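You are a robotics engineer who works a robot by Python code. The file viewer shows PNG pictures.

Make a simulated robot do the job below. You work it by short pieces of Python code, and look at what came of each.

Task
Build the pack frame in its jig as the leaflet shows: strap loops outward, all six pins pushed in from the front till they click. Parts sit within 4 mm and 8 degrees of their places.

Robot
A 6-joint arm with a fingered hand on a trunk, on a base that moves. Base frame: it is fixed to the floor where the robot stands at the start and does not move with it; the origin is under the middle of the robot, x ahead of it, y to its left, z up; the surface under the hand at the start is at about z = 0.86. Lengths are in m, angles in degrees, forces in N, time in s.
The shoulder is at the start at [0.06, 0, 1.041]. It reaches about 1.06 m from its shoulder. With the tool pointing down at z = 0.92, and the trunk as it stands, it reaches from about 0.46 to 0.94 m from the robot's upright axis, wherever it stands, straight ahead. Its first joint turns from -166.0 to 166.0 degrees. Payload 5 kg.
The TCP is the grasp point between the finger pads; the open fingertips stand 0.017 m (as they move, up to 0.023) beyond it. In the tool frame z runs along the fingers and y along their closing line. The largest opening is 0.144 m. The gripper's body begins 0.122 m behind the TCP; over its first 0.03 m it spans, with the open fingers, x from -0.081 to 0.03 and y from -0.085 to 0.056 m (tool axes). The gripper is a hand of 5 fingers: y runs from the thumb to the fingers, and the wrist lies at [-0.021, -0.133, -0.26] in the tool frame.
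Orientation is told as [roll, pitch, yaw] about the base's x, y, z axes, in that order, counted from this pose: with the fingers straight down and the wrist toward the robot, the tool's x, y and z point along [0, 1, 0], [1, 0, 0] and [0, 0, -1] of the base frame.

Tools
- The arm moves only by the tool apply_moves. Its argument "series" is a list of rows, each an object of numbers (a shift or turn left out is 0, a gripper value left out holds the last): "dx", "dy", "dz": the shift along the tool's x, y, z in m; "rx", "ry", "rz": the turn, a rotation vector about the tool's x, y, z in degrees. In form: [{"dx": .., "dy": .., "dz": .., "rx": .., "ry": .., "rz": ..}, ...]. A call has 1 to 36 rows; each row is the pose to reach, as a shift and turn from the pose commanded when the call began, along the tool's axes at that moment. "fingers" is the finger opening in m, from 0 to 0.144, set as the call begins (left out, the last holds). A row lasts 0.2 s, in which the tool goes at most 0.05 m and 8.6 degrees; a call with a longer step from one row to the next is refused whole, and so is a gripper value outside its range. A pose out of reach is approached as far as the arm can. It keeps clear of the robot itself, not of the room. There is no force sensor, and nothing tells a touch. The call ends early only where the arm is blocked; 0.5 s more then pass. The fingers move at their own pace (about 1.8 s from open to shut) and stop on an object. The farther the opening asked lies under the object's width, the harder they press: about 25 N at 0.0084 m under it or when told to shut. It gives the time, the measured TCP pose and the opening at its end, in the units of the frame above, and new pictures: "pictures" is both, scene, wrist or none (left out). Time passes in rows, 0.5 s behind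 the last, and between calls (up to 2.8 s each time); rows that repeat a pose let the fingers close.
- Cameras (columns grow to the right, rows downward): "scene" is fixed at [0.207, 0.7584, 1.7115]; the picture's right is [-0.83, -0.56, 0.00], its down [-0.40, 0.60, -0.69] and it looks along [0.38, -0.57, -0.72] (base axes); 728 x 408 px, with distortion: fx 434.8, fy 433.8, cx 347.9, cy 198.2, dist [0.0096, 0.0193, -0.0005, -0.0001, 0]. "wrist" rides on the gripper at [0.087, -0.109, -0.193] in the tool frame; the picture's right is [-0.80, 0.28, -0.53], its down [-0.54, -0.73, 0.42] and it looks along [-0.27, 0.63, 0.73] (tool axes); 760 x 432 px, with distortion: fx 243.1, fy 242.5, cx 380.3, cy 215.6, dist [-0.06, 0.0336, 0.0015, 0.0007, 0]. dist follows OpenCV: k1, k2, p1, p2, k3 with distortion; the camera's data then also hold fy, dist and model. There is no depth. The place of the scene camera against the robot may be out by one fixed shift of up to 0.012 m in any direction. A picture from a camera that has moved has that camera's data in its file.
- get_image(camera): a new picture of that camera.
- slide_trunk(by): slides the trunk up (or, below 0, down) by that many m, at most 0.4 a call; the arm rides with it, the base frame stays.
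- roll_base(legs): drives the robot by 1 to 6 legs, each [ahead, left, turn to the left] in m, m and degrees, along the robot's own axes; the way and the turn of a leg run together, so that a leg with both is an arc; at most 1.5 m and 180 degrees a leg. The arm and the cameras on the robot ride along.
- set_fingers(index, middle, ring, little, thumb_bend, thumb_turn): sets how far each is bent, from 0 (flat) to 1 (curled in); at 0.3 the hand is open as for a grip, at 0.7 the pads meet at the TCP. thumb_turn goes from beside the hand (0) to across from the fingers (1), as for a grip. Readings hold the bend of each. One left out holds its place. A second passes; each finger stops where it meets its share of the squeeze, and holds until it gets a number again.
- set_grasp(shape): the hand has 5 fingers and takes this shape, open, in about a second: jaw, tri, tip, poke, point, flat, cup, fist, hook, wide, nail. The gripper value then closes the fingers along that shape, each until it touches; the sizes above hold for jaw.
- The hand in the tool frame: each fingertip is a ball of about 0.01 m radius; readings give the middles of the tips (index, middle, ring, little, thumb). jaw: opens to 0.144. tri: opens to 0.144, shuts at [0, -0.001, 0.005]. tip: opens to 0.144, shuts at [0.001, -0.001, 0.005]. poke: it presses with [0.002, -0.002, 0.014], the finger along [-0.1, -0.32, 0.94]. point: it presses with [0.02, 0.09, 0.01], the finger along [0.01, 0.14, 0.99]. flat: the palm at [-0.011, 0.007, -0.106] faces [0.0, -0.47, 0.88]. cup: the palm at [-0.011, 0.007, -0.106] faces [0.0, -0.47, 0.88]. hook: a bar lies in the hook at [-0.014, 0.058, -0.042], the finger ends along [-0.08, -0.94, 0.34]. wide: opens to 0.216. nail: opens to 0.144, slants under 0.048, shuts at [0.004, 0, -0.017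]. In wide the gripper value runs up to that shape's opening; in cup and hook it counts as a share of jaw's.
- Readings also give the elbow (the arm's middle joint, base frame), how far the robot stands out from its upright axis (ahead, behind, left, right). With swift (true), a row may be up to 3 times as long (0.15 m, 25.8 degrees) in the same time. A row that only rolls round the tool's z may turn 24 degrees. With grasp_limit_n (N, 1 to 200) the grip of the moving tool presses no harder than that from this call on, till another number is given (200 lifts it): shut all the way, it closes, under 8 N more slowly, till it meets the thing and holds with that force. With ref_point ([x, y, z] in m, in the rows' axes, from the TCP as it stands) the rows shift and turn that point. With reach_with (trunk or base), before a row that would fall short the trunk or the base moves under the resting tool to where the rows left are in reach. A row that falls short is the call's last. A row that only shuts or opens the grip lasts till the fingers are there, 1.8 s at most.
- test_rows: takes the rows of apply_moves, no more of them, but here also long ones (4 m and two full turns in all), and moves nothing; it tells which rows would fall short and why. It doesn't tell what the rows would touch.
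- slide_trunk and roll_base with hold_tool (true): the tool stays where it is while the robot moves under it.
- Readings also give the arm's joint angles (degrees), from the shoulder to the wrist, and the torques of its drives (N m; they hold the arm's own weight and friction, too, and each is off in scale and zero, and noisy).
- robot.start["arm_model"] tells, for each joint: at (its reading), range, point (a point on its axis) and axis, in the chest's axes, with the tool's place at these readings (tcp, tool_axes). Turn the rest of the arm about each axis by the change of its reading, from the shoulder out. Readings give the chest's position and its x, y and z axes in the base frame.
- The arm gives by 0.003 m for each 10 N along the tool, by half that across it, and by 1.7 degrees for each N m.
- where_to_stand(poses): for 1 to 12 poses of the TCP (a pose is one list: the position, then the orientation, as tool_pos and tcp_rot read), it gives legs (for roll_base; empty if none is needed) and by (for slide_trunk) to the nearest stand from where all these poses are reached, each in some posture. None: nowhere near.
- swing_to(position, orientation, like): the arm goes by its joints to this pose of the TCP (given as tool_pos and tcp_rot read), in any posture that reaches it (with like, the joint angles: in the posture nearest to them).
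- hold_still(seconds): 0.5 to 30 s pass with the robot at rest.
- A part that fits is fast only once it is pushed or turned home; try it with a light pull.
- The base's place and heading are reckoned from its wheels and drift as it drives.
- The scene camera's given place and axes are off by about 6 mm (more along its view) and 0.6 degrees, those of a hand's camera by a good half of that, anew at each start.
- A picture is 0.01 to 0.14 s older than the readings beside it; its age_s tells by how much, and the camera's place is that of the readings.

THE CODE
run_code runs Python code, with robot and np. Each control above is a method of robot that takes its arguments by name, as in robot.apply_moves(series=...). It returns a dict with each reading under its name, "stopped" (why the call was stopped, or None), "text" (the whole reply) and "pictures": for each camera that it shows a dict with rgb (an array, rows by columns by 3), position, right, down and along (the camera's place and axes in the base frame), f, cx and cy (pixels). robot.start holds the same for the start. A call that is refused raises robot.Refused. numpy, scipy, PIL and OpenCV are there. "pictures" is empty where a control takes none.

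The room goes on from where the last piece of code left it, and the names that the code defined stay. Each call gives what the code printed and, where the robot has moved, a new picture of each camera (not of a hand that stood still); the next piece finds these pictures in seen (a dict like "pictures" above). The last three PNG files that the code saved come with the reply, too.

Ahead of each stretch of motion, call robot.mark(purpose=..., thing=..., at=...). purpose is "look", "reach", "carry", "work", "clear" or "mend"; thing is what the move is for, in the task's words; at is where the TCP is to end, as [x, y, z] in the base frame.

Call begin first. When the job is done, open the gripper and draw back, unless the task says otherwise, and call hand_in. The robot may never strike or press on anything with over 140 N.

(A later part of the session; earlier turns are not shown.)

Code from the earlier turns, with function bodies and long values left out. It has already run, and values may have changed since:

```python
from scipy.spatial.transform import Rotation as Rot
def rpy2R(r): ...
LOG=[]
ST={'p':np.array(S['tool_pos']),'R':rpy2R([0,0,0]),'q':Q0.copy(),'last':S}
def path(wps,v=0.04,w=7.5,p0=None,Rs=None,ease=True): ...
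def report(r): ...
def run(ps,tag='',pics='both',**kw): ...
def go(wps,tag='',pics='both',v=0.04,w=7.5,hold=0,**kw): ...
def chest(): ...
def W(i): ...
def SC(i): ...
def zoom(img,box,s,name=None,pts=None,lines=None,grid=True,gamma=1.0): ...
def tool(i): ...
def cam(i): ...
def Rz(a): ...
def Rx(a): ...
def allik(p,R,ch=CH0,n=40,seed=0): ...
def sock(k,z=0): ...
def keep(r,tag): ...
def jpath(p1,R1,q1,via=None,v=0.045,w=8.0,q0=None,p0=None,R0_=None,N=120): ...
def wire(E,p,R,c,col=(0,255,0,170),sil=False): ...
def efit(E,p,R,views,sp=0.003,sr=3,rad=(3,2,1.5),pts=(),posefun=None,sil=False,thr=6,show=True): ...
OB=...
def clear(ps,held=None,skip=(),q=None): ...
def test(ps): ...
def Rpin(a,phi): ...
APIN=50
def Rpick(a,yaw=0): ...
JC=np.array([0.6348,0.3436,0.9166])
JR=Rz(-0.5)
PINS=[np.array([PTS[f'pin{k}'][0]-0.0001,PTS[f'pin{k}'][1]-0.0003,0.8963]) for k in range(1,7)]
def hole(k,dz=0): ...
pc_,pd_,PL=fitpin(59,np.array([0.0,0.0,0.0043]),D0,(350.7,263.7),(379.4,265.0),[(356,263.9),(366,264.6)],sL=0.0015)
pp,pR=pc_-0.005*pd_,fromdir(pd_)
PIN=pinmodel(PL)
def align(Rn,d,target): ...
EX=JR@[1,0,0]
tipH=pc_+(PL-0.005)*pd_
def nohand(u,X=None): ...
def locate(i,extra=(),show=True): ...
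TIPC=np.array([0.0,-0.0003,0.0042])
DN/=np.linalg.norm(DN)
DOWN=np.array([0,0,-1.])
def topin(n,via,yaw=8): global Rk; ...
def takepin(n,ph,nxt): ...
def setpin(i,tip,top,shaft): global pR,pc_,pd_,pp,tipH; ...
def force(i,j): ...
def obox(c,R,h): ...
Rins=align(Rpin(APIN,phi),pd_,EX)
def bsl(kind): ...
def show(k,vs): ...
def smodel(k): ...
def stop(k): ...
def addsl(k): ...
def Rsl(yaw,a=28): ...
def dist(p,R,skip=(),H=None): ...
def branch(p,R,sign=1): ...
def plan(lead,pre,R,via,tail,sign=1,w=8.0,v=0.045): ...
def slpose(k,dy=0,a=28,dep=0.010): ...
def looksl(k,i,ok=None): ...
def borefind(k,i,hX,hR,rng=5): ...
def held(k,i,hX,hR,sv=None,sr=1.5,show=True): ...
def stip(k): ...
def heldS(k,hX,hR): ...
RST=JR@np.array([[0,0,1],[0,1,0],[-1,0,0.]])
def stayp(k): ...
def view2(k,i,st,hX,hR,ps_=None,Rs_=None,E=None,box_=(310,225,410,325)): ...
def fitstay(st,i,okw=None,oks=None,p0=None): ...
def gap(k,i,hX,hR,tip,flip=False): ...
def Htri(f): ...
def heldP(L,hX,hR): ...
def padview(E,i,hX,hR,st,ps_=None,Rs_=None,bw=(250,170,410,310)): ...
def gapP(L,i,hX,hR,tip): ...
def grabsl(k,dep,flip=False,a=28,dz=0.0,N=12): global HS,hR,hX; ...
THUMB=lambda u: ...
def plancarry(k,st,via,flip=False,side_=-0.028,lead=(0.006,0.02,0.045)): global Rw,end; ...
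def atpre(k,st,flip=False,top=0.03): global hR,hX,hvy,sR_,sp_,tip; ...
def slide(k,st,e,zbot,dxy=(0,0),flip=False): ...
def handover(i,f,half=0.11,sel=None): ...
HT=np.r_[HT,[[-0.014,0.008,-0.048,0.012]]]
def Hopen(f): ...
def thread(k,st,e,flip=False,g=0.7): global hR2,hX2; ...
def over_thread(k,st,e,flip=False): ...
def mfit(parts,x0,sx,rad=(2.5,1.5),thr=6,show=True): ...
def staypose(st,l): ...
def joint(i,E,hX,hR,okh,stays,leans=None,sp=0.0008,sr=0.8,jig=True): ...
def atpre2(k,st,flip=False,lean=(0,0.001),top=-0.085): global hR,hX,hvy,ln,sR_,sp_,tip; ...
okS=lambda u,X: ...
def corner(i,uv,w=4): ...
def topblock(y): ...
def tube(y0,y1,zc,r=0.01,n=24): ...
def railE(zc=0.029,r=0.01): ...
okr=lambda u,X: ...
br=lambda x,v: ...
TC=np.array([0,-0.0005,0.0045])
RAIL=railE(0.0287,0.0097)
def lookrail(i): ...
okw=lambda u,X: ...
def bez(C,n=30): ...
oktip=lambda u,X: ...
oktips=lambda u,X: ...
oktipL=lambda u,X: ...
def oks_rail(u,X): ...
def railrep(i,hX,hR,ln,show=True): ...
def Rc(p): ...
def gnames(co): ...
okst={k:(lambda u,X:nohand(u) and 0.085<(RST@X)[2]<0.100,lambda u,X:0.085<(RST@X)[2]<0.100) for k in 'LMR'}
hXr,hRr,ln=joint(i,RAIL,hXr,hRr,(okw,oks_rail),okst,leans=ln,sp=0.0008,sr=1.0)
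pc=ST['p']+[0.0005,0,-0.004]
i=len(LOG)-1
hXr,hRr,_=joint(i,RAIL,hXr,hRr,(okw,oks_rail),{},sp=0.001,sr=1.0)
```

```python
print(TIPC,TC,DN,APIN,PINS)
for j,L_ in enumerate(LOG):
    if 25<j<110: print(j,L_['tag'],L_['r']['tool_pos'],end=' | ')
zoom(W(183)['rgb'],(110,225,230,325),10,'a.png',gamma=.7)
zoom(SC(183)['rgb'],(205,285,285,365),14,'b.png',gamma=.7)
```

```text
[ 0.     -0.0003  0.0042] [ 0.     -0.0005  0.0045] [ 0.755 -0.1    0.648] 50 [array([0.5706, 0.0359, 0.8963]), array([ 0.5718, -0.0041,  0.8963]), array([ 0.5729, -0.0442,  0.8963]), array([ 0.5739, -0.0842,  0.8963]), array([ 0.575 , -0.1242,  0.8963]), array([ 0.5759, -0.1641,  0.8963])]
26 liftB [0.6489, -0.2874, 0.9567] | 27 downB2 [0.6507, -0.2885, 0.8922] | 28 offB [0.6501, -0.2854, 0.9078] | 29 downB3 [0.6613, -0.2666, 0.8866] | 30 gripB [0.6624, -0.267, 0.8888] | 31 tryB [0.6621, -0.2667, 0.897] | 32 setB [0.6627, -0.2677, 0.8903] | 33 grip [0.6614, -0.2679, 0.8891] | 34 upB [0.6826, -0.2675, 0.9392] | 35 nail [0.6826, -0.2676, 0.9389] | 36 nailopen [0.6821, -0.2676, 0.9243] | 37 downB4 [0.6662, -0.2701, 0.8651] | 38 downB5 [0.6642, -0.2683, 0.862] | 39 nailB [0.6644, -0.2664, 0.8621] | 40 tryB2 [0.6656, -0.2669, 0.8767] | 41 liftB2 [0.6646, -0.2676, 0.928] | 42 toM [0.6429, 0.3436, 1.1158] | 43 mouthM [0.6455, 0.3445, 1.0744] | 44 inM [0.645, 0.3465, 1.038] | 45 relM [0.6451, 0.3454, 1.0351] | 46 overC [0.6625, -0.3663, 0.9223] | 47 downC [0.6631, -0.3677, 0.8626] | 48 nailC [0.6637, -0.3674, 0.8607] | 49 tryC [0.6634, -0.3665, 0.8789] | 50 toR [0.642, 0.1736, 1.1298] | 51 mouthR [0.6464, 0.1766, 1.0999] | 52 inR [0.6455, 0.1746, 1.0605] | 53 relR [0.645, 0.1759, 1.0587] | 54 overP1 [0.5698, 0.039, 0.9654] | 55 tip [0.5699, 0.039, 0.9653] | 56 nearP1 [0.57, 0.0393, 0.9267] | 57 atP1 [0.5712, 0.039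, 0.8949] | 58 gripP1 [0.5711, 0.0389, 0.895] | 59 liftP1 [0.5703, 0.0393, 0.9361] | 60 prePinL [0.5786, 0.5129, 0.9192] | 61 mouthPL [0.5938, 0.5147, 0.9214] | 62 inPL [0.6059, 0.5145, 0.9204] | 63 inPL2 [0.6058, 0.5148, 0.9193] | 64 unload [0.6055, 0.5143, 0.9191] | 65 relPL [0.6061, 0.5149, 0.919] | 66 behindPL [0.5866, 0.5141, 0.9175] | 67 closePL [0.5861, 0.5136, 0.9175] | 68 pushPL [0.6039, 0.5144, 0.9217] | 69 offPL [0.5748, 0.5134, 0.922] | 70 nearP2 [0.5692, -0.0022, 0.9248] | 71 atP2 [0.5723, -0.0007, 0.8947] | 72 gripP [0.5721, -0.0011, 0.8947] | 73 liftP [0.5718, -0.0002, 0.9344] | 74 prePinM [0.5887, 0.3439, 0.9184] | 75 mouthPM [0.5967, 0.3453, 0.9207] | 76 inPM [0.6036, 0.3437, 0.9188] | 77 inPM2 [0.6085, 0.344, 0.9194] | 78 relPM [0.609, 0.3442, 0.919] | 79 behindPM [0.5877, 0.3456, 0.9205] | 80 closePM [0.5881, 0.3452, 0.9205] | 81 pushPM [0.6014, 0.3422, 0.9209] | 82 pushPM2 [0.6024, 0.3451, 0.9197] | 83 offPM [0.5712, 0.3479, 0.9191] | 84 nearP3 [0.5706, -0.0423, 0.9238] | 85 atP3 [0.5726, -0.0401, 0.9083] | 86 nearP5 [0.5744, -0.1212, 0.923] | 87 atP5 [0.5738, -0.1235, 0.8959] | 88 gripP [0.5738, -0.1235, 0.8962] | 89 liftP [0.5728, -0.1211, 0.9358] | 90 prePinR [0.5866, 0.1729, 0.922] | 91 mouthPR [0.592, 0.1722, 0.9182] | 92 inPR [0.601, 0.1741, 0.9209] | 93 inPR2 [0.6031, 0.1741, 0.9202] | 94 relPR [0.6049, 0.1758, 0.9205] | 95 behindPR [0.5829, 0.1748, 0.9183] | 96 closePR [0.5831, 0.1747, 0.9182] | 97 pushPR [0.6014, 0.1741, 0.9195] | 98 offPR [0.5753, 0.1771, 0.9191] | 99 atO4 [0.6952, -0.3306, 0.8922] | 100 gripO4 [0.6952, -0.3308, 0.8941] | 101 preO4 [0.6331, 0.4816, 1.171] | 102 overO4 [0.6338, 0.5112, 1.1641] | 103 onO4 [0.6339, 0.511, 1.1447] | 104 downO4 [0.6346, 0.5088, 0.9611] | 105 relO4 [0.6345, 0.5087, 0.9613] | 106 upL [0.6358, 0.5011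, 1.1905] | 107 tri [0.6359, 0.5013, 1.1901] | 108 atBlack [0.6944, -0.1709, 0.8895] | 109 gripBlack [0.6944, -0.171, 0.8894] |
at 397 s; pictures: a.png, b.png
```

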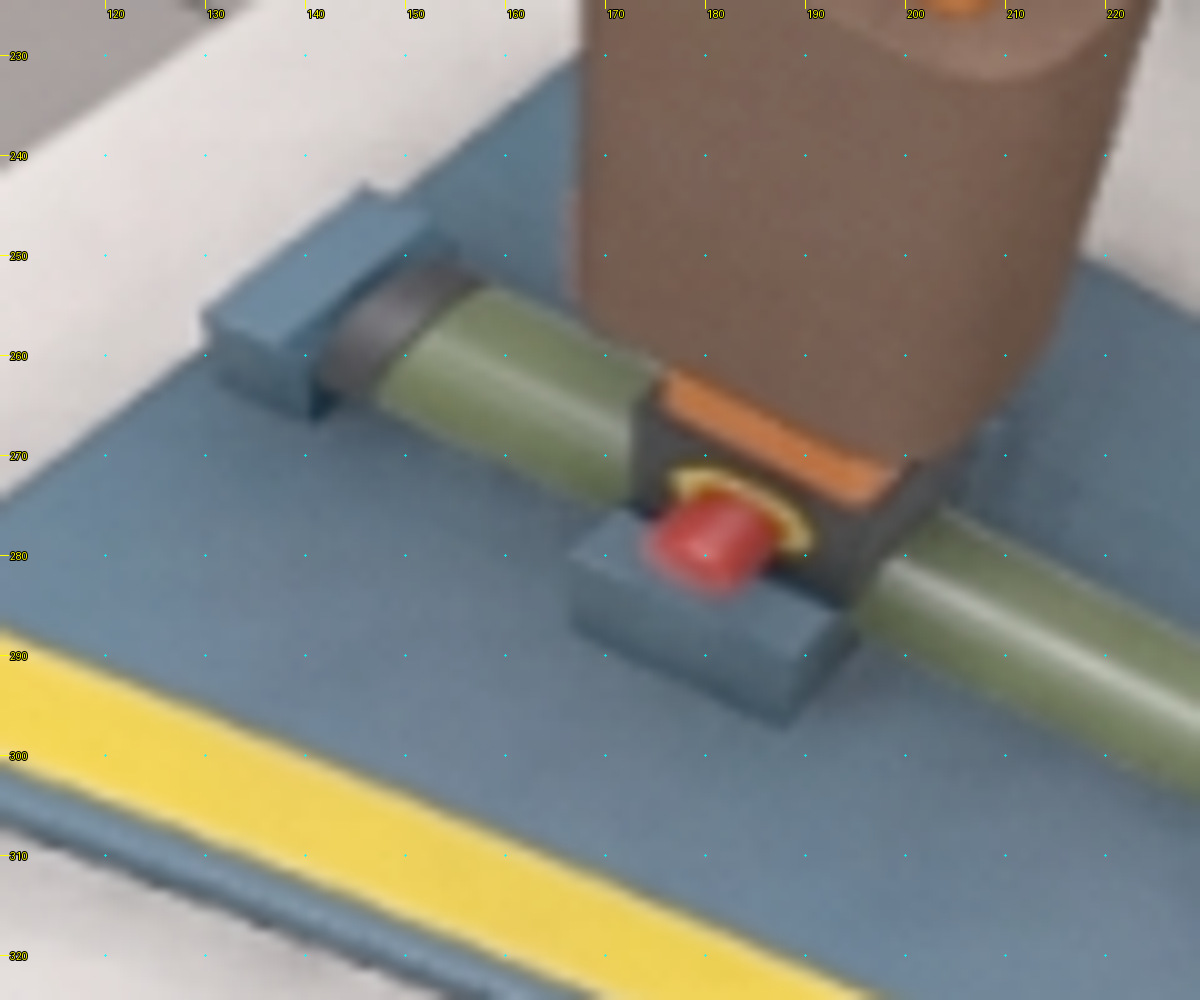

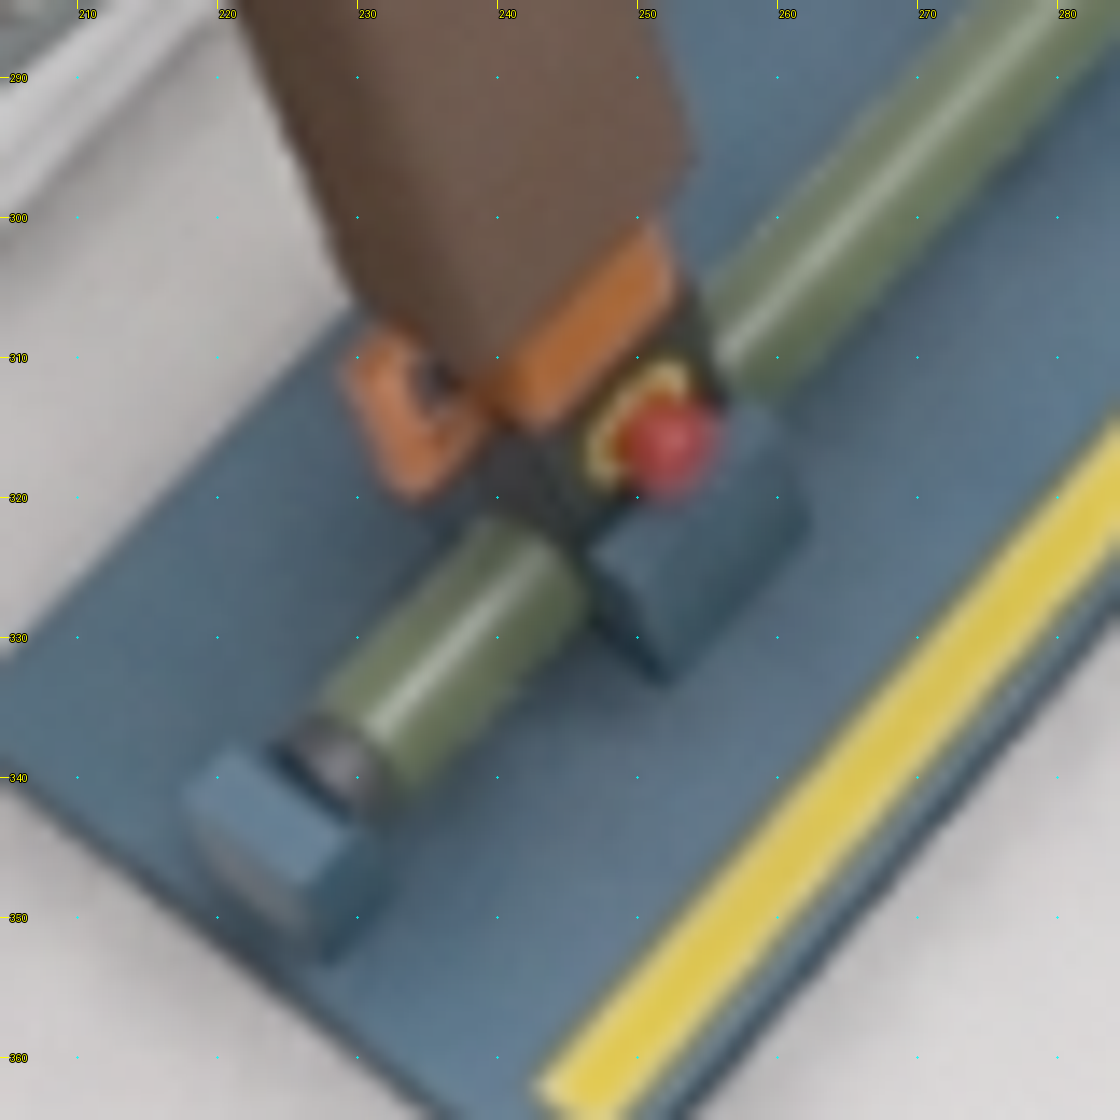

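```python
print(list(OB)); print(HT.round(4)); print(LOG[97]['r']['fingertips'],LOG[86]['r']['fingertips'])
DZ=1.121-JC[2];print(DZ)
print(pd_,tipH,pc_)
for k in 'LMR':
    for phi in(0,10,20,30,40):
        Ri=align(Rpin(APIN,phi),pd_,EX);e_=hole(k,DZ)-0.007*EX-Ri@tipH
        print(k,phi,[q.round().tolist() for q in allik(e_,Ri,chest())])
    for a in(0,15,30):
        Rs_=JR@Rx(-a)@rpy2R([0,0,0]);print(k,'squeeze',a,[q.round().tolist() for q in allik(sock(k,DZ)+[-0.008,0,0.004],Rs_,chest())])
for j in(60,74,90,70,86):print(j,LOG[j]['r']['joint angles'],LOG[j]['r']['tcp_rot'])
```

```text
['table', 'leaf', 'rail', 'tray', 'wall', 'stayL', 'stayM', 'stayR', 'pins', 'rig', 'ribs', 'padM', 'stackL', 'stackR', 'padL', 'padR', 'topL', 'topR', 'railT']
[[ 0.002  0.016  0.005  0.011]
 [-0.014 -0.003 -0.07   0.011]
 [ 0.    -0.017  0.004  0.012]
 [ 0.006  0.035 -0.028  0.014]
 [-0.014  0.03  -0.055  0.014]
 [ 0.01   0.043 -0.06   0.015]
 [-0.015  0.045 -0.065  0.015]
 [-0.04   0.04  -0.055  0.015]
 [-0.065  0.035 -0.065  0.015]
 [-0.04   0.    -0.06   0.014]
 [-0.06   0.    -0.07   0.014]
 [ 0.005  0.025 -0.11   0.026]
 [-0.055  0.02  -0.115  0.026]
 [ 0.    -0.01  -0.135  0.03 ]
 [-0.05  -0.01  -0.135  0.03 ]
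 [ 0.    -0.045 -0.16   0.032]
 [-0.048 -0.045 -0.16   0.032]
 [ 0.    -0.034 -0.025  0.014]
 [ 0.003 -0.048 -0.06   0.018]
 [ 0.005 -0.06  -0.1    0.025]
 [-0.021 -0.088 -0.2    0.045]
 [-0.021 -0.133 -0.26   0.045]
 [ 0.095 -0.118 -0.205  0.03 ]
 [ 0.05  -0.11  -0.215  0.02 ]
 [-0.014  0.008 -0.048  0.012]]
[[0.0024, 0.0045, 0.0056], [-0.0123, -0.0058, -0.0722], [-0.0354, -0.0099, -0.083], [-0.0517, -0.0109, -0.0916], [-0.0012, -0.0128, 0.0046]] [[0.0011, 0.0204, 0.0046], [-0.011, -0.0053, -0.0671], [-0.035, -0.0104, -0.0799], [-0.0511, -0.0118, -0.0879], [0.0001, -0.0234, 0.0048]]
0.20440000000000003
[ 0.7683 -0.1027  0.6318] [ 0.0205 -0.003   0.0213] [ 0.0016 -0.0005  0.0058]
L 0 []
L 10 []
L 20 [[-59.0, 50.0, 0.0, 29.0, -168.0, -133.0, 34.0], [-59.0, 50.0, 0.0, 29.0, -86.0, 133.0, 116.0]]
L 30 [[-57.0, 39.0, 0.0, 47.0, -174.0, -113.0, 29.0], [-57.0, 39.0, 0.0, 47.0, -68.0, 113.0, 136.0]]
L 40 [[-55.0, 30.0, 0.0, 60.0, -176.0, -96.0, 26.0], [-55.0, 30.0, 0.0, 60.0, -54.0, 96.0, 148.0]]
L squeeze 0 [[-49.0, 40.0, 0.0, 42.0, 177.0, -88.0, -103.0], [-49.0, 40.0, 0.0, 42.0, -54.0, 88.0, 25.0]]
L squeeze 15 []
L squeeze 30 []
M 0 [[-54.0, 28.0, 0.0, 71.0, 175.0, -125.0, 27.0], [-54.0, 28.0, 0.0, 71.0, -92.0, 125.0, 120.0]]
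M 10 [[-52.0, 23.0, 0.0, 75.0, 175.0, -114.0, 24.0], [-52.0, 23.0, 0.0, 75.0, -80.0, 114.0, 129.0]]
M 20 [[-49.0, 17.0, 0.0, 80.0, 175.0, -103.0, 21.0], [-49.0, 17.0, 0.0, 80.0, -69.0, 103.0, 137.0]]
M 30 [[-47.0, 12.0, 0.0, 86.0, 176.0, -91.0, 17.0], [-47.0, 12.0, 0.0, 86.0, -58.0, 91.0, 143.0]]
M 40 [[-43.0, 7.0, 0.0, 92.0, 179.0, -80.0, 13.0], [-43.0, 7.0, 0.0, 92.0, -47.0, 80.0, 147.0]]
M squeeze 0 [[-37.0, 15.0, 0.0, 79.0, 173.0, -68.0, -116.0], [-37.0, 15.0, 0.0, 79.0, -44.0, 68.0, 27.0]]
M squeeze 15 [[-42.0, 23.0, 0.0, 69.0, 168.0, -84.0, -112.0], [-42.0, 23.0, 0.0, 69.0, -61.0, 84.0, 20.0]]
M squeeze 30 [[-46.0, 32.0, 0.0, 59.0, 165.0, -100.0, -110.0], [-46.0, 31.0, 0.0, 59.0, -77.0, 100.0, 9.0]]
R 0 [[-42.0, 7.0, 0.0, 99.0, 162.0, -105.0, 15.0], [-42.0, 7.0, 0.0, 99.0, -84.0, 105.0, 129.0]]
R 10 [[-39.0, 2.0, 0.0, 101.0, 164.0, -96.0, 10.0], [-39.0, 2.0, 0.0, 101.0, -74.0, 96.0, 132.0]]
R 20 [[-35.0, -2.0, 0.0, 103.0, 168.0, -87.0, 5.0], [-35.0, -2.0, 0.0, 103.0, -63.0, 87.0, 134.0]]
R 30 [[-30.0, -6.0, 0.0, 106.0, 173.0, -79.0, -1.0], [-30.0, -6.0, 0.0, 106.0, -51.0, 79.0, 134.0]]
R 40 [[-25.0, -9.0, 0.0, 109.0, -180.0, -70.0, -9.0], [-25.0, -9.0, 0.0, 109.0, -39.0, 70.0, 132.0]]
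R squeeze 0 [[-19.0, 1.0, 0.0, 96.0, 180.0, -57.0, -138.0], [-19.0, 1.0, 0.0, 96.0, -31.0, 57.0, 11.0]]
R squeeze 15 [[-27.0, 5.0, 0.0, 91.0, 166.0, -69.0, -127.0], [-27.0, 5.0, 0.0, 91.0, -52.0, 69.0, 15.0]]
R squeeze 30 [[-33.0, 11.0, 0.0, 87.0, 157.0, -81.0, -121.0], [-33.0, 11.0, 0.0, 87.0, -69.0, 81.0, 13.0]]
60 [-60.5, 53.2, 0.0, 54.2, -73.3, 107.7, 149.6] [39.6, 14.9, -98.5]
74 [-51.9, 31.5, 0.0, 91.8, -70.2, 87.7, 161.5] [40.0, 12.0, -98.0]
90 [-39.6, 15.8, 0.0, 115.6, -73.6, 74.9, 161.9] [38.4, 7.8, -96.6]
70 [-25.5, 6.4, 0.0, 134.3, -109.9, 59.5, 60.8] [-49.6, -5.8, 8.3]
86 [-8.0, 4.4, 0.0, 136.9, -119.1, 49.3, 66.7] [-49.1, -5.8, 4.1]
at 397 s; pictures: none, as the robot has not moved
```

```python
_b=[obox(sock('M',DZ+0.0287),JR,[0.0095,0.232,0.0095])]+[obox(sock(k,DZ+0.012),JR,[0.011,0.016,0.029]) for k in 'LMR']
OB['railT']=lambda P:np.min([b(P) for b in _b],axis=0)
p0=ST['p'].copy();R0g=ST['R'].copy()
HS=Htri(0.045)
ps=[(p0+[0,0,0.004],R0g),(p0+[0,0,0.0055],R0g),(p0+[0,0,0.006],R0g)]+path([(p0+[0,0,0.05],R0g,0.02),(p0+[-0.02,-0.02,0.075],Rx(-4)@R0g,0.025)],p0=p0+[0,0,0.006],Rs=R0g)
clear(ps);test(ps)
robot.mark(purpose='clear',thing='top rail',at=ps[-1][0].tolist())
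r=run(ps,'railT off','both',fingers=0.046)
r=robot.set_grasp(shape='tip');keep(r,'tip');report(r)
HS=Hopen(0.024)
Rk=align(Rpick(APIN,8),DN,DOWN);n=2;gp=PINS[n]+[0,0,-0.0047]-Rk@TIPC;pre=gp+[0,0,0.028]
q1=[q for q in allik(pre,Rk,chest()) if q[5]>0][0]
for via in ([[0.53,0.22,1.24],[0.55,-0.05,1.12]],[[0.55,0.15,1.27],[0.56,-0.07,1.15],[0.57,-0.05,1.0]]):
    ps,qq=jpath(pre,Rk,q1,via=via,w=8.3);qs=clear(ps);test(ps);print(qs[:,3].max())
```

```text
rows 8 ikerr 0.0 qend [-39.   9.   0.  75. -53.  74.  22.] maxstep 4.0 clear(d,row,sphere) {'stayM': (0.014, 0, 2), 'padM': (0.025, 0, 10), 'railT': (0.009, 3, 2)}
every row is in reach
#184 t=398.8 stop=None pos=[0.6153, 0.3233, 1.2205] rot=[-4.2, -7.7, 1.5] err_mm=[-1.5 -0.4  0.8] err_deg=[0.12 0.11 0.13] open=0.0464 q=[-39.1, 9.0, 0.0, 75.6, -53.0, 74.3, 22.2] tq=[-0.37, -22.98, 0.73, -17.43, -1.87, -2.1, -0.08] chest=[0.0014, 0.002, 1.0404]
#185 t=399.7 stop=None pos=[0.6155, 0.3233, 1.2205] rot=[-4.2, -7.7, 1.5] err_mm=[-1.3 -0.4  0.8] err_deg=[0.12 0.11 0.13] open=0.1356 q=[-39.1, 9.1, 0.0, 75.5, -53.0, 74.4, 22.0] tq=[-0.38, -22.96, 0.66, -17.2, -1.72, -2.19, -0.15] chest=[0.0014, 0.002, 1.0405]
rows 13 ikerr 0.0 qend [ -19.    5.    0.  136. -114.   55.   63.] maxstep 10.0 clear(d,row,sphere) {'table': (0.045, 12, 6), 'tray': (0.04, 12, 6), 'stayR': (0.057, 4, 0), 'pins': (0.012, 12, 6), 'railT': (0.036, 5, 2)}
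every row is in reach
136.46600622132155
rows 14 ikerr 0.0 qend [ -19.    5.    0.  136. -114.   55.   63.] maxstep 7.0 clear(d,row,sphere) {'table': (0.045, 13, 6), 'tray': (0.04, 13, 6), 'pins': (0.012, 13, 6), 'railT': (0.042, 5, 0)}
every row is in reach
136.3687086024914
at 401 s; pictures: scene, wrist
```

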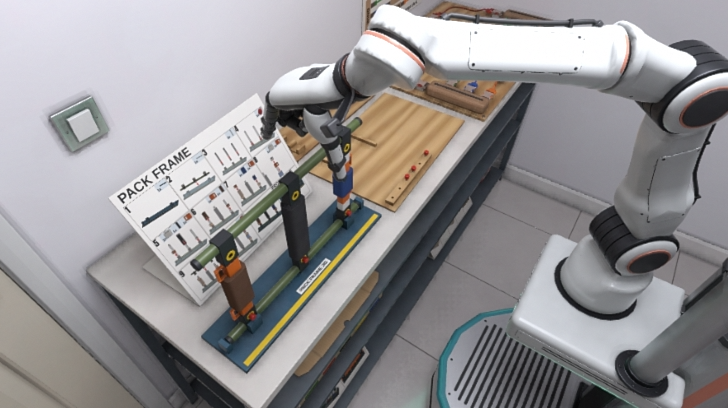

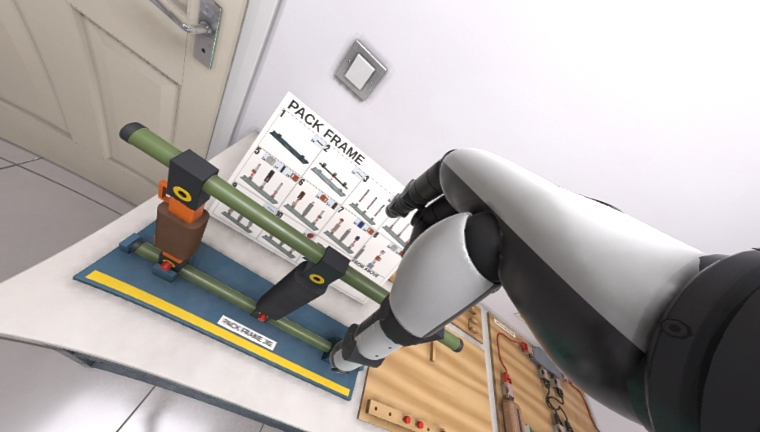

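```python
locate(184)
okf=lambda u,X:nohand(u) and not(300<u[0]<420 and u[1]>285)
pT,RT_=efit(RAIL,sock('M',DZ),JR,[(184,okf),('S184',lambda u,X:X[1]>-0.02)],sp=0.002,sr=0.6,sil=True)
print(JR.T@(pT-sock('M',DZ))*1e3,Rot.from_matrix(JR.T@RT_).as_euler('xyz',degrees=True))
via=[[0.55,0.15,1.29],[0.56,-0.07,1.17],[0.57,-0.05,1.0]]
ps,qq=jpath(pre,Rk,q1,via=via,w=8.3)
HS=Hopen(0.13);clear(ps[:4]);HS=Hopen(0.085);clear(ps[:7]);HS=Hopen(0.024);clear(ps)
```

```text
efit [(184, 241, 0.14)] d [-0.5  0.4  0.1] [ 0.09  0.07 -0.06] sd [0.64 0.67 0.65] [0.1  0.11 0.03] []
efit [(184, 212, 0.11), ('S184', 128, 0.24)] d [-0.3  0.4  0.4] [-0.13  0.04  0.08] sd [0.28 0.1  0.42] [0.19 0.24 0.12] []
[-0.2962  0.3752  0.3837] [-0.1283  0.0436  0.0753]
rows 4 ikerr 0.0 qend [-35. -10.   0.  98. -66.  70.  31.] maxstep 7.0 clear(d,row,sphere) {}
rows 7 ikerr 0.0 qend [-27. -17.   0. 115. -78.  66.  39.] maxstep 7.0 clear(d,row,sphere) {'railT': (0.053, 5, 5)}
rows 14 ikerr 0.0 qend [ -19.    5.    0.  136. -114.   55.   63.] maxstep 7.0 clear(d,row,sphere) {'table': (0.045, 13, 6), 'tray': (0.04, 13, 6), 'pins': (0.012, 13, 6), 'railT': (0.051, 0, 5)}
at 401 s; pictures: none, as the robot has not moved
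```

```python
ph=topin(2,via)
```

```text
rows 14 ikerr 0.0 qend [ -19.    5.    0.  136. -114.   55.   63.] maxstep 7.0 clear(d,row,sphere) {'table': (0.045, 13, 6), 'tray': (0.04, 13, 6), 'pins': (0.012, 13, 6), 'railT': (0.051, 0, 5)}
every row is in reach
#186 t=407.2 stop=None pos=[0.5735, -0.0412, 0.9246] rot=[-49.3, -5.8, 7.7] err_mm=[ 1.  -0.1  2.2] err_deg=[ 0.07 -0.05 -0.26] open=0.0253 q=[-19.5, 5.1, 0.0, 136.0, -113.6, 55.1, 63.2] tq=[-1.03, -16.4, 0.47, -13.02, -1.61, 1.62, 0.01] chest=[0.0, 0.0011, 1.0401]
efit [(186, 25, 0.2)] d [0.6 0.1 0.7] [-0.  0.  0.] sd [0.47 0.63 0.31] [0.15 0.15 0.15] []
pin in tool [ 0.0215 -0.0043  0.0227]
at 407 s; pictures: scene, wrist, a.png
```

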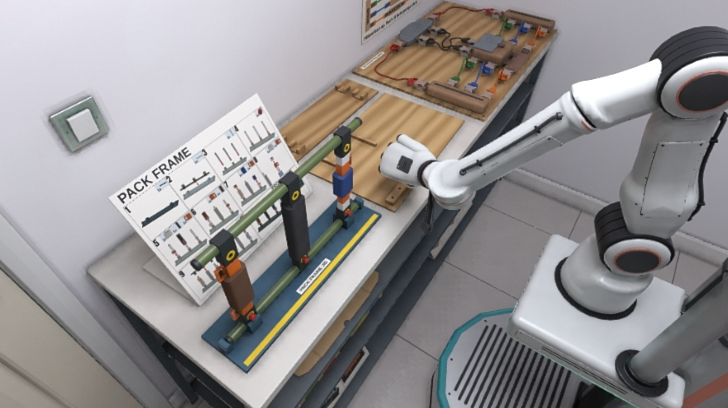

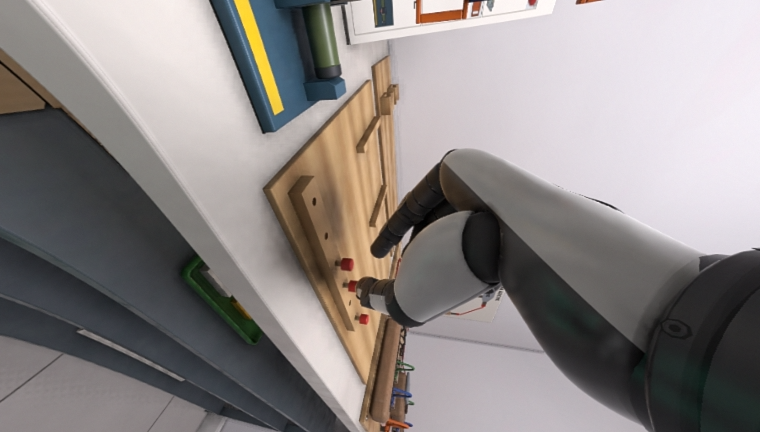

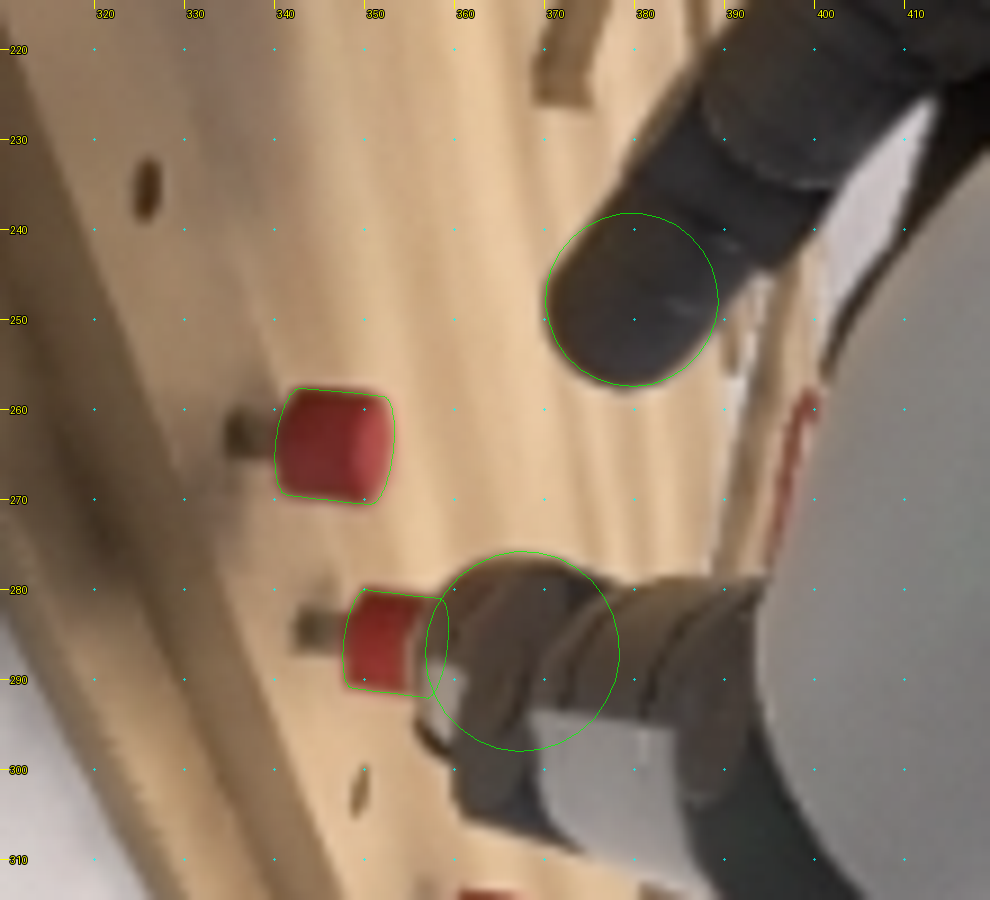

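```python
ok=takepin(2,ph,(hole('M',DZ)-0.03*EX).tolist());print(ok)
```

```text
#187 t=408.3 stop=None pos=[0.5694, -0.0427, 0.8951] rot=[-49.5, -5.7, 8.2] err_mm=[-2.  -1.5  1.1] err_deg=[-0.06 -0.12 -0.07] open=0.0253 q=[-19.4, 8.6, 0.0, 137.4, -118.7, 56.0, 69.5] tq=[0.15, -18.5, 0.75, -11.85, -1.46, 1.8, 0.05] chest=[0.0002, 0.0012, 1.0401]
efit [(187, 12, 0.1)] d [-0.5 -0.4 -0.1] [ 0.    0.01 -0.  ] sd [0.63 0.72 0.31] [0.3 0.3 0.3] []
off centre mm [0.1058 1.946  0.0176]
#188 t=410.4 stop=None pos=[0.5696, -0.0426, 0.8954] rot=[-49.3, -5.8, 8.2] err_mm=[-1.8 -1.4  1.4] err_deg=[ 0.15 -0.19 -0.05] open=0.0111 q=[-19.4, 8.6, 0.0, 137.4, -118.7, 55.9, 69.5] tq=[-0.13, -17.8, 0.73, -12.25, -1.25, 1.85, -0.04] chest=[0.0002, 0.0012, 1.0401]
#189 t=411.8 stop=None pos=[0.5702, -0.0423, 0.9352] rot=[-49.3, -5.8, 8.4] err_mm=[-1.2 -1.1  1.2] err_deg=[ 0.15 -0.19  0.15] open=0.0111 q=[-19.3, 2.8, 0.0, 136.5, -112.2, 54.2, 61.1] tq=[-0.45, -16.11, 0.55, -13.82, -1.55, 1.45, 0.05] chest=[0.0, 0.0011, 1.0401]
[0.0013, 0.014, 0.0049] [-0.0001, -0.0144, 0.0027]
True
at 412 s; pictures: scene, wrist, a.png
```

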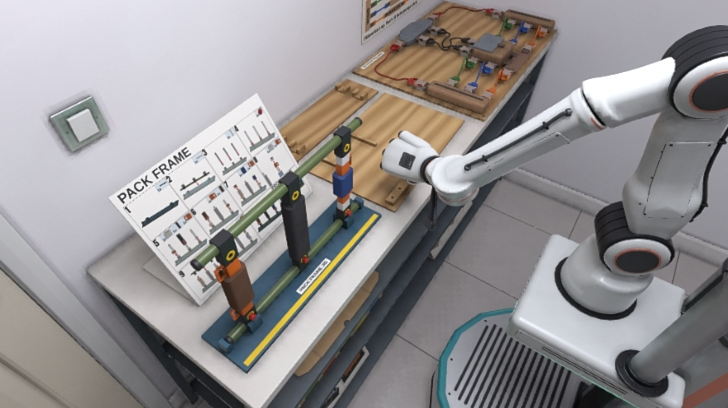

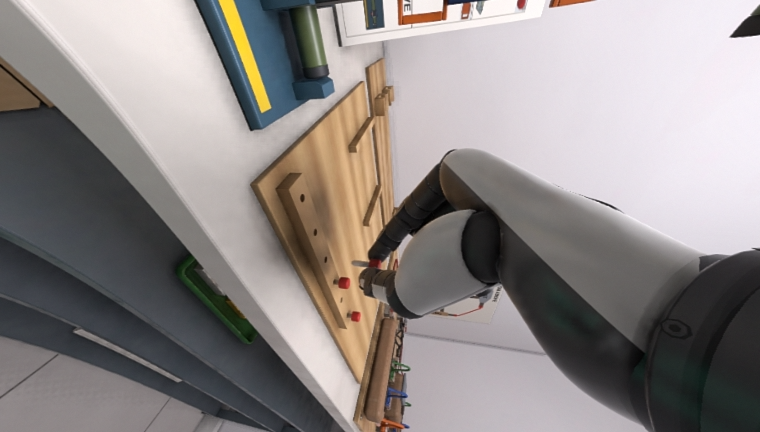

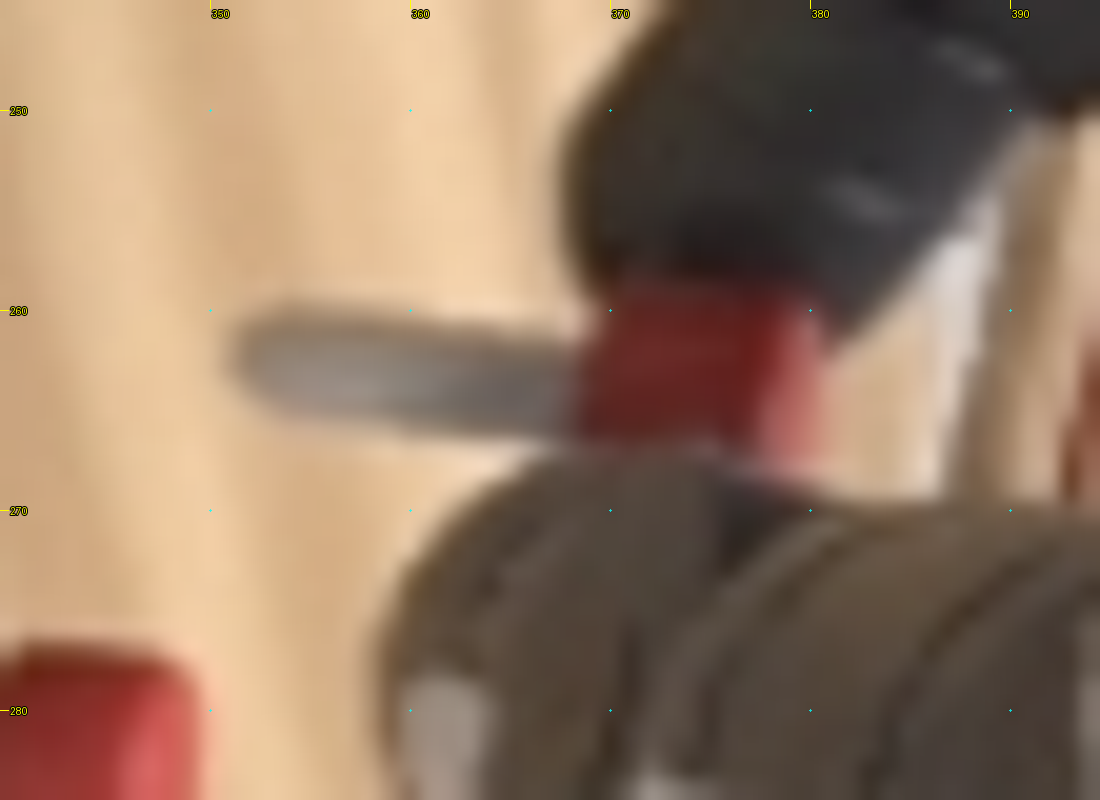

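```python
setpin(189,(351.0,262.4),(379.2,265.3),[(355,262.7),(360,263.3),(366,264.0)])
print(pc_,pd_,tipH)
i=189;t,R=tool(i)
zoom(W(i)['rgb'],(340,245,395,285),20,'a.png',gamma=.8,lines=wire(PIN,t+R@pp,R@pR,cam(i),sil=True))
HS=Hopen(0.011)
def planhole(k,phi,via,gap=0.007,off=np.array([0.001,0.0005,-0.001])):
    global Rins
    Rins=align(Rpin(APIN,phi),pd_,EX);h=hole(k,DZ)
    end=h-gap*EX-Rins@tipH+off;pre=end-0.02*EX
    q1=[q for q in allik(pre,Rins,chest()) if q[5]>0][0]
    ps,qq=jpath(pre,Rins,q1,via=via,w=8.0);ps+=[(pre+EX*d,Rins) for d in(0.009,0.016,0.02)]
    clear(ps[:-3],[[*tipH,0.004]]);qs=clear(ps,[[*tipH,0.004]]);print(qs.min(0).round(),qs.max(0).round());test(ps);return ps
psM=planhole('M',25,[[0.56,-0.03,1.08],[0.53,0.25,1.14]])
```

```text
centre [0.0006 0.0004 0.0038] dir [ 0.7526 -0.0898  0.6523] L 0.0295 tip [ 0.0191 -0.0018  0.0198] res [-0.3 -0.3  0.4  0.5  0.2  0.1  0.1  0.6  0.8 -0.5 -0.2 -0.1  0.2 -0.2]
[0.0006 0.0004 0.0038] [ 0.7526 -0.0898  0.6523] [ 0.0191 -0.0018  0.0199]
rows 20 ikerr 0.0 qend [-50.  12.   0.  87. -64.  96. 144.] maxstep 5.0 clear(d,row,sphere) {'table': (0.051, 0, 28), 'tray': (0.045, 0, 28), 'stayM': (0.027, 19, 28), 'stayR': (0.051, 11, 28), 'pins': (0.015, 0, 28), 'padM': (0.024, 19, 28), 'padR': (0.052, 10, 28), 'topR': (0.047, 10, 28), 'railT': (0.022, 19, 28)}
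rows 23 ikerr 0.0 qend [-48.  15.   0.  84. -64.  96. 142.] maxstep 5.0 clear(d,row,sphere) {'table': (0.051, 0, 28), 'tray': (0.045, 0, 28), 'stayM': (0.007, 22, 28), 'stayR': (0.051, 11, 28), 'pins': (0.015, 0, 28), 'padM': (0.014, 22, 28), 'padR': (0.052, 10, 28), 'topR': (0.047, 10, 28), 'railT': (0.002, 22, 28)}
[ -50.  -13.    0.   84. -111.   55.   62.] [-20.  15.   0. 136. -64.  96. 144.]
every row is in reach
at 412 s; pictures: scene, wrist, a.png
```

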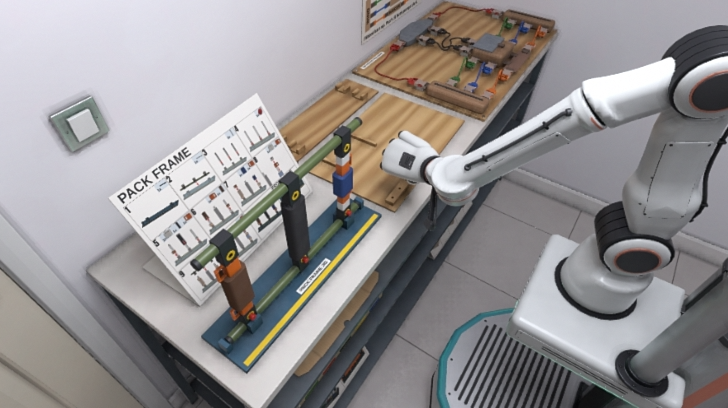

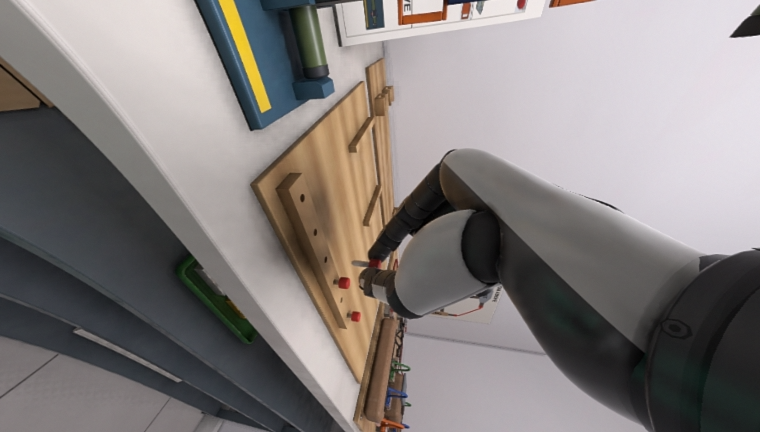

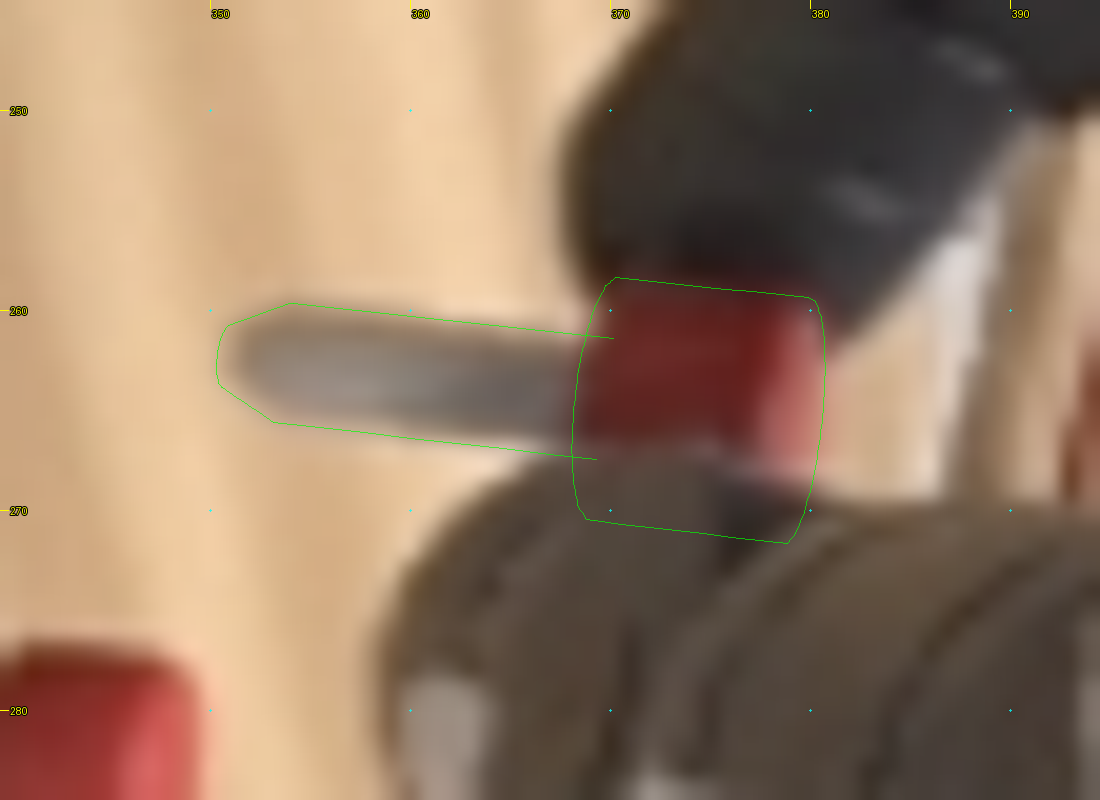

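```python
psM=planhole('M',15,[[0.56,-0.03,1.08],[0.53,0.25,1.14]])
robot.mark(purpose='carry',thing='pin',at=psM[-1][0].tolist())
r=run(psM,'preUM','both')
```

```text
rows 19 ikerr 0.0 qend [-53.  18.   0.  82. -75. 107. 137.] maxstep 6.0 clear(d,row,sphere) {'table': (0.051, 0, 28), 'tray': (0.046, 0, 28), 'stayM': (0.027, 18, 28), 'stayR': (0.051, 10, 28), 'pins': (0.015, 0, 28), 'padM': (0.024, 18, 28), 'padR': (0.051, 9, 28), 'topR': (0.047, 11, 28), 'railT': (0.022, 18, 28)}
rows 22 ikerr 0.0 qend [-51.  20.   0.  79. -75. 107. 135.] maxstep 6.0 clear(d,row,sphere) {'table': (0.051, 0, 28), 'tray': (0.046, 0, 28), 'stayM': (0.007, 21, 28), 'stayR': (0.051, 10, 28), 'pins': (0.015, 0, 28), 'padM': (0.014, 21, 28), 'padR': (0.051, 9, 28), 'topR': (0.047, 11, 28), 'railT': (0.002, 21, 28)}
[ -53.  -10.    0.   79. -111.   56.   62.] [-20.  20.   0. 136. -75. 107. 137.]
every row is in reach
#190 t=416.7 stop=None pos=[0.5887, 0.3425, 1.1225] rot=[39.3, 14.8, -96.1] err_mm=[-1.6 -2.  -0.1] err_deg=[-0.15  0.24 -0.21] open=0.0094 q=[-51.1, 19.4, 0.0, 79.0, -75.0, 107.0, 135.0] tq=[-0.73, -25.71, 0.65, -14.38, -2.42, -0.95, -0.2] chest=[0.0009, 0.0021, 1.0408]
at 417 s; pictures: scene, wrist
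```

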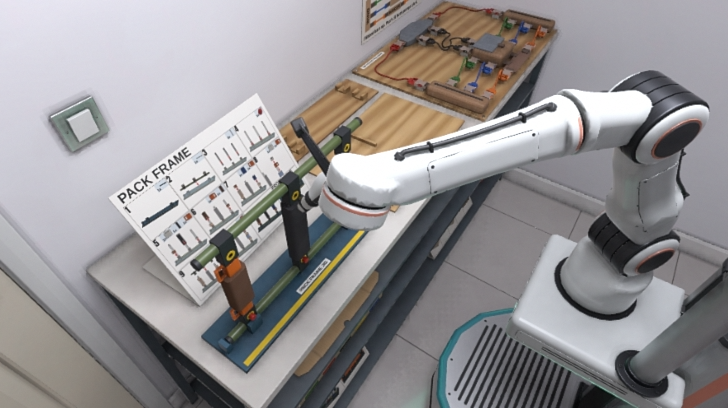

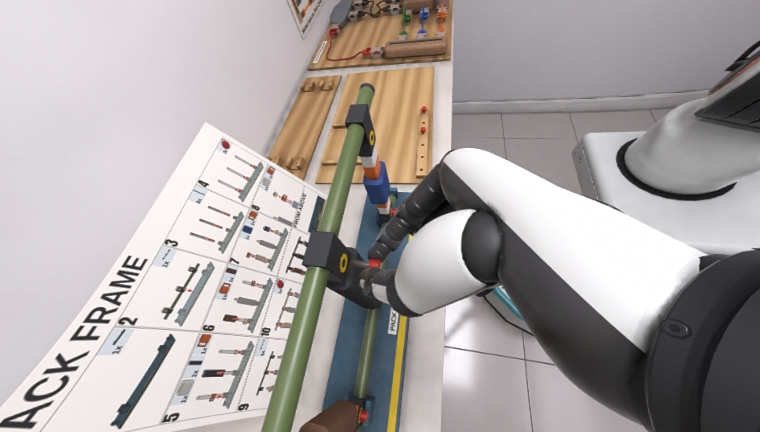

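```python
KY={'L':.17,'M':0,'R':-.17}
def upfit(i,p0_,R0_,sp=0.0015,sr=0.4,extra=None):
    okp=lambda u,X:nohand(u) and not(abs(u[1]-264)<5 and 346<u[0]<385) and (extra is None or extra(u,X))
    return efit(RAIL,p0_,R0_,[(i,okp)],sp=sp,sr=sr,sil=True)
def uperr(i,k,p0_,R0_,**kw):
    p_,R_=upfit(i,p0_,R0_,**kw);t,R=tool(i);h=p_+R_@[-0.011,KY[k],0]
    e=R_.T@(t+R@tipH-h);print('rail off mm',(JR.T@(p_-sock('M',DZ))*1e3).round(1),Rot.from_matrix(JR.T@R_).as_euler('xyz',degrees=True).round(2),'tip-hole mm',(e*1e3).round(1),'dir',R_.T@R@pd_)
    zoom(W(i)['rgb'],(295,220,405,305),12,'a.png',gamma=.6,lines=wire(PIN,t+R@pp,R@pR,cam(i),sil=True)+wire(RAIL,p_,R_,cam(i),sil=True))
    return p_,R_,e
print(LOG[190]['r']['fingertips'])
p_,R_,e=uperr(190,'M',pT,RT_)
zoom(W(190)['rgb'],(330,245,395,285),20,'b.png',gamma=.7)
```

```text
[[0.0013, 0.014, 0.0049], [-0.0119, -0.003, -0.0833], [-0.0357, -0.006, -0.0938], [-0.0518, -0.0078, -0.0993], [0.0004, -0.0155, 0.0044]]
efit [(190, 273, 0.14)] d [-0.9 -0.3  1.5] [ 0.28 -0.32  0.21] sd [0.24 0.24 0.49] [0.13 0.23 0.07] []
rail off mm [-1.2  0.1  1.9] [ 0.15 -0.28  0.28] tip-hole mm [-7.3 -1.8 -2.1] dir [ 0.9999 -0.0077 -0.0102]
at 417 s; pictures: a.png, b.png
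```

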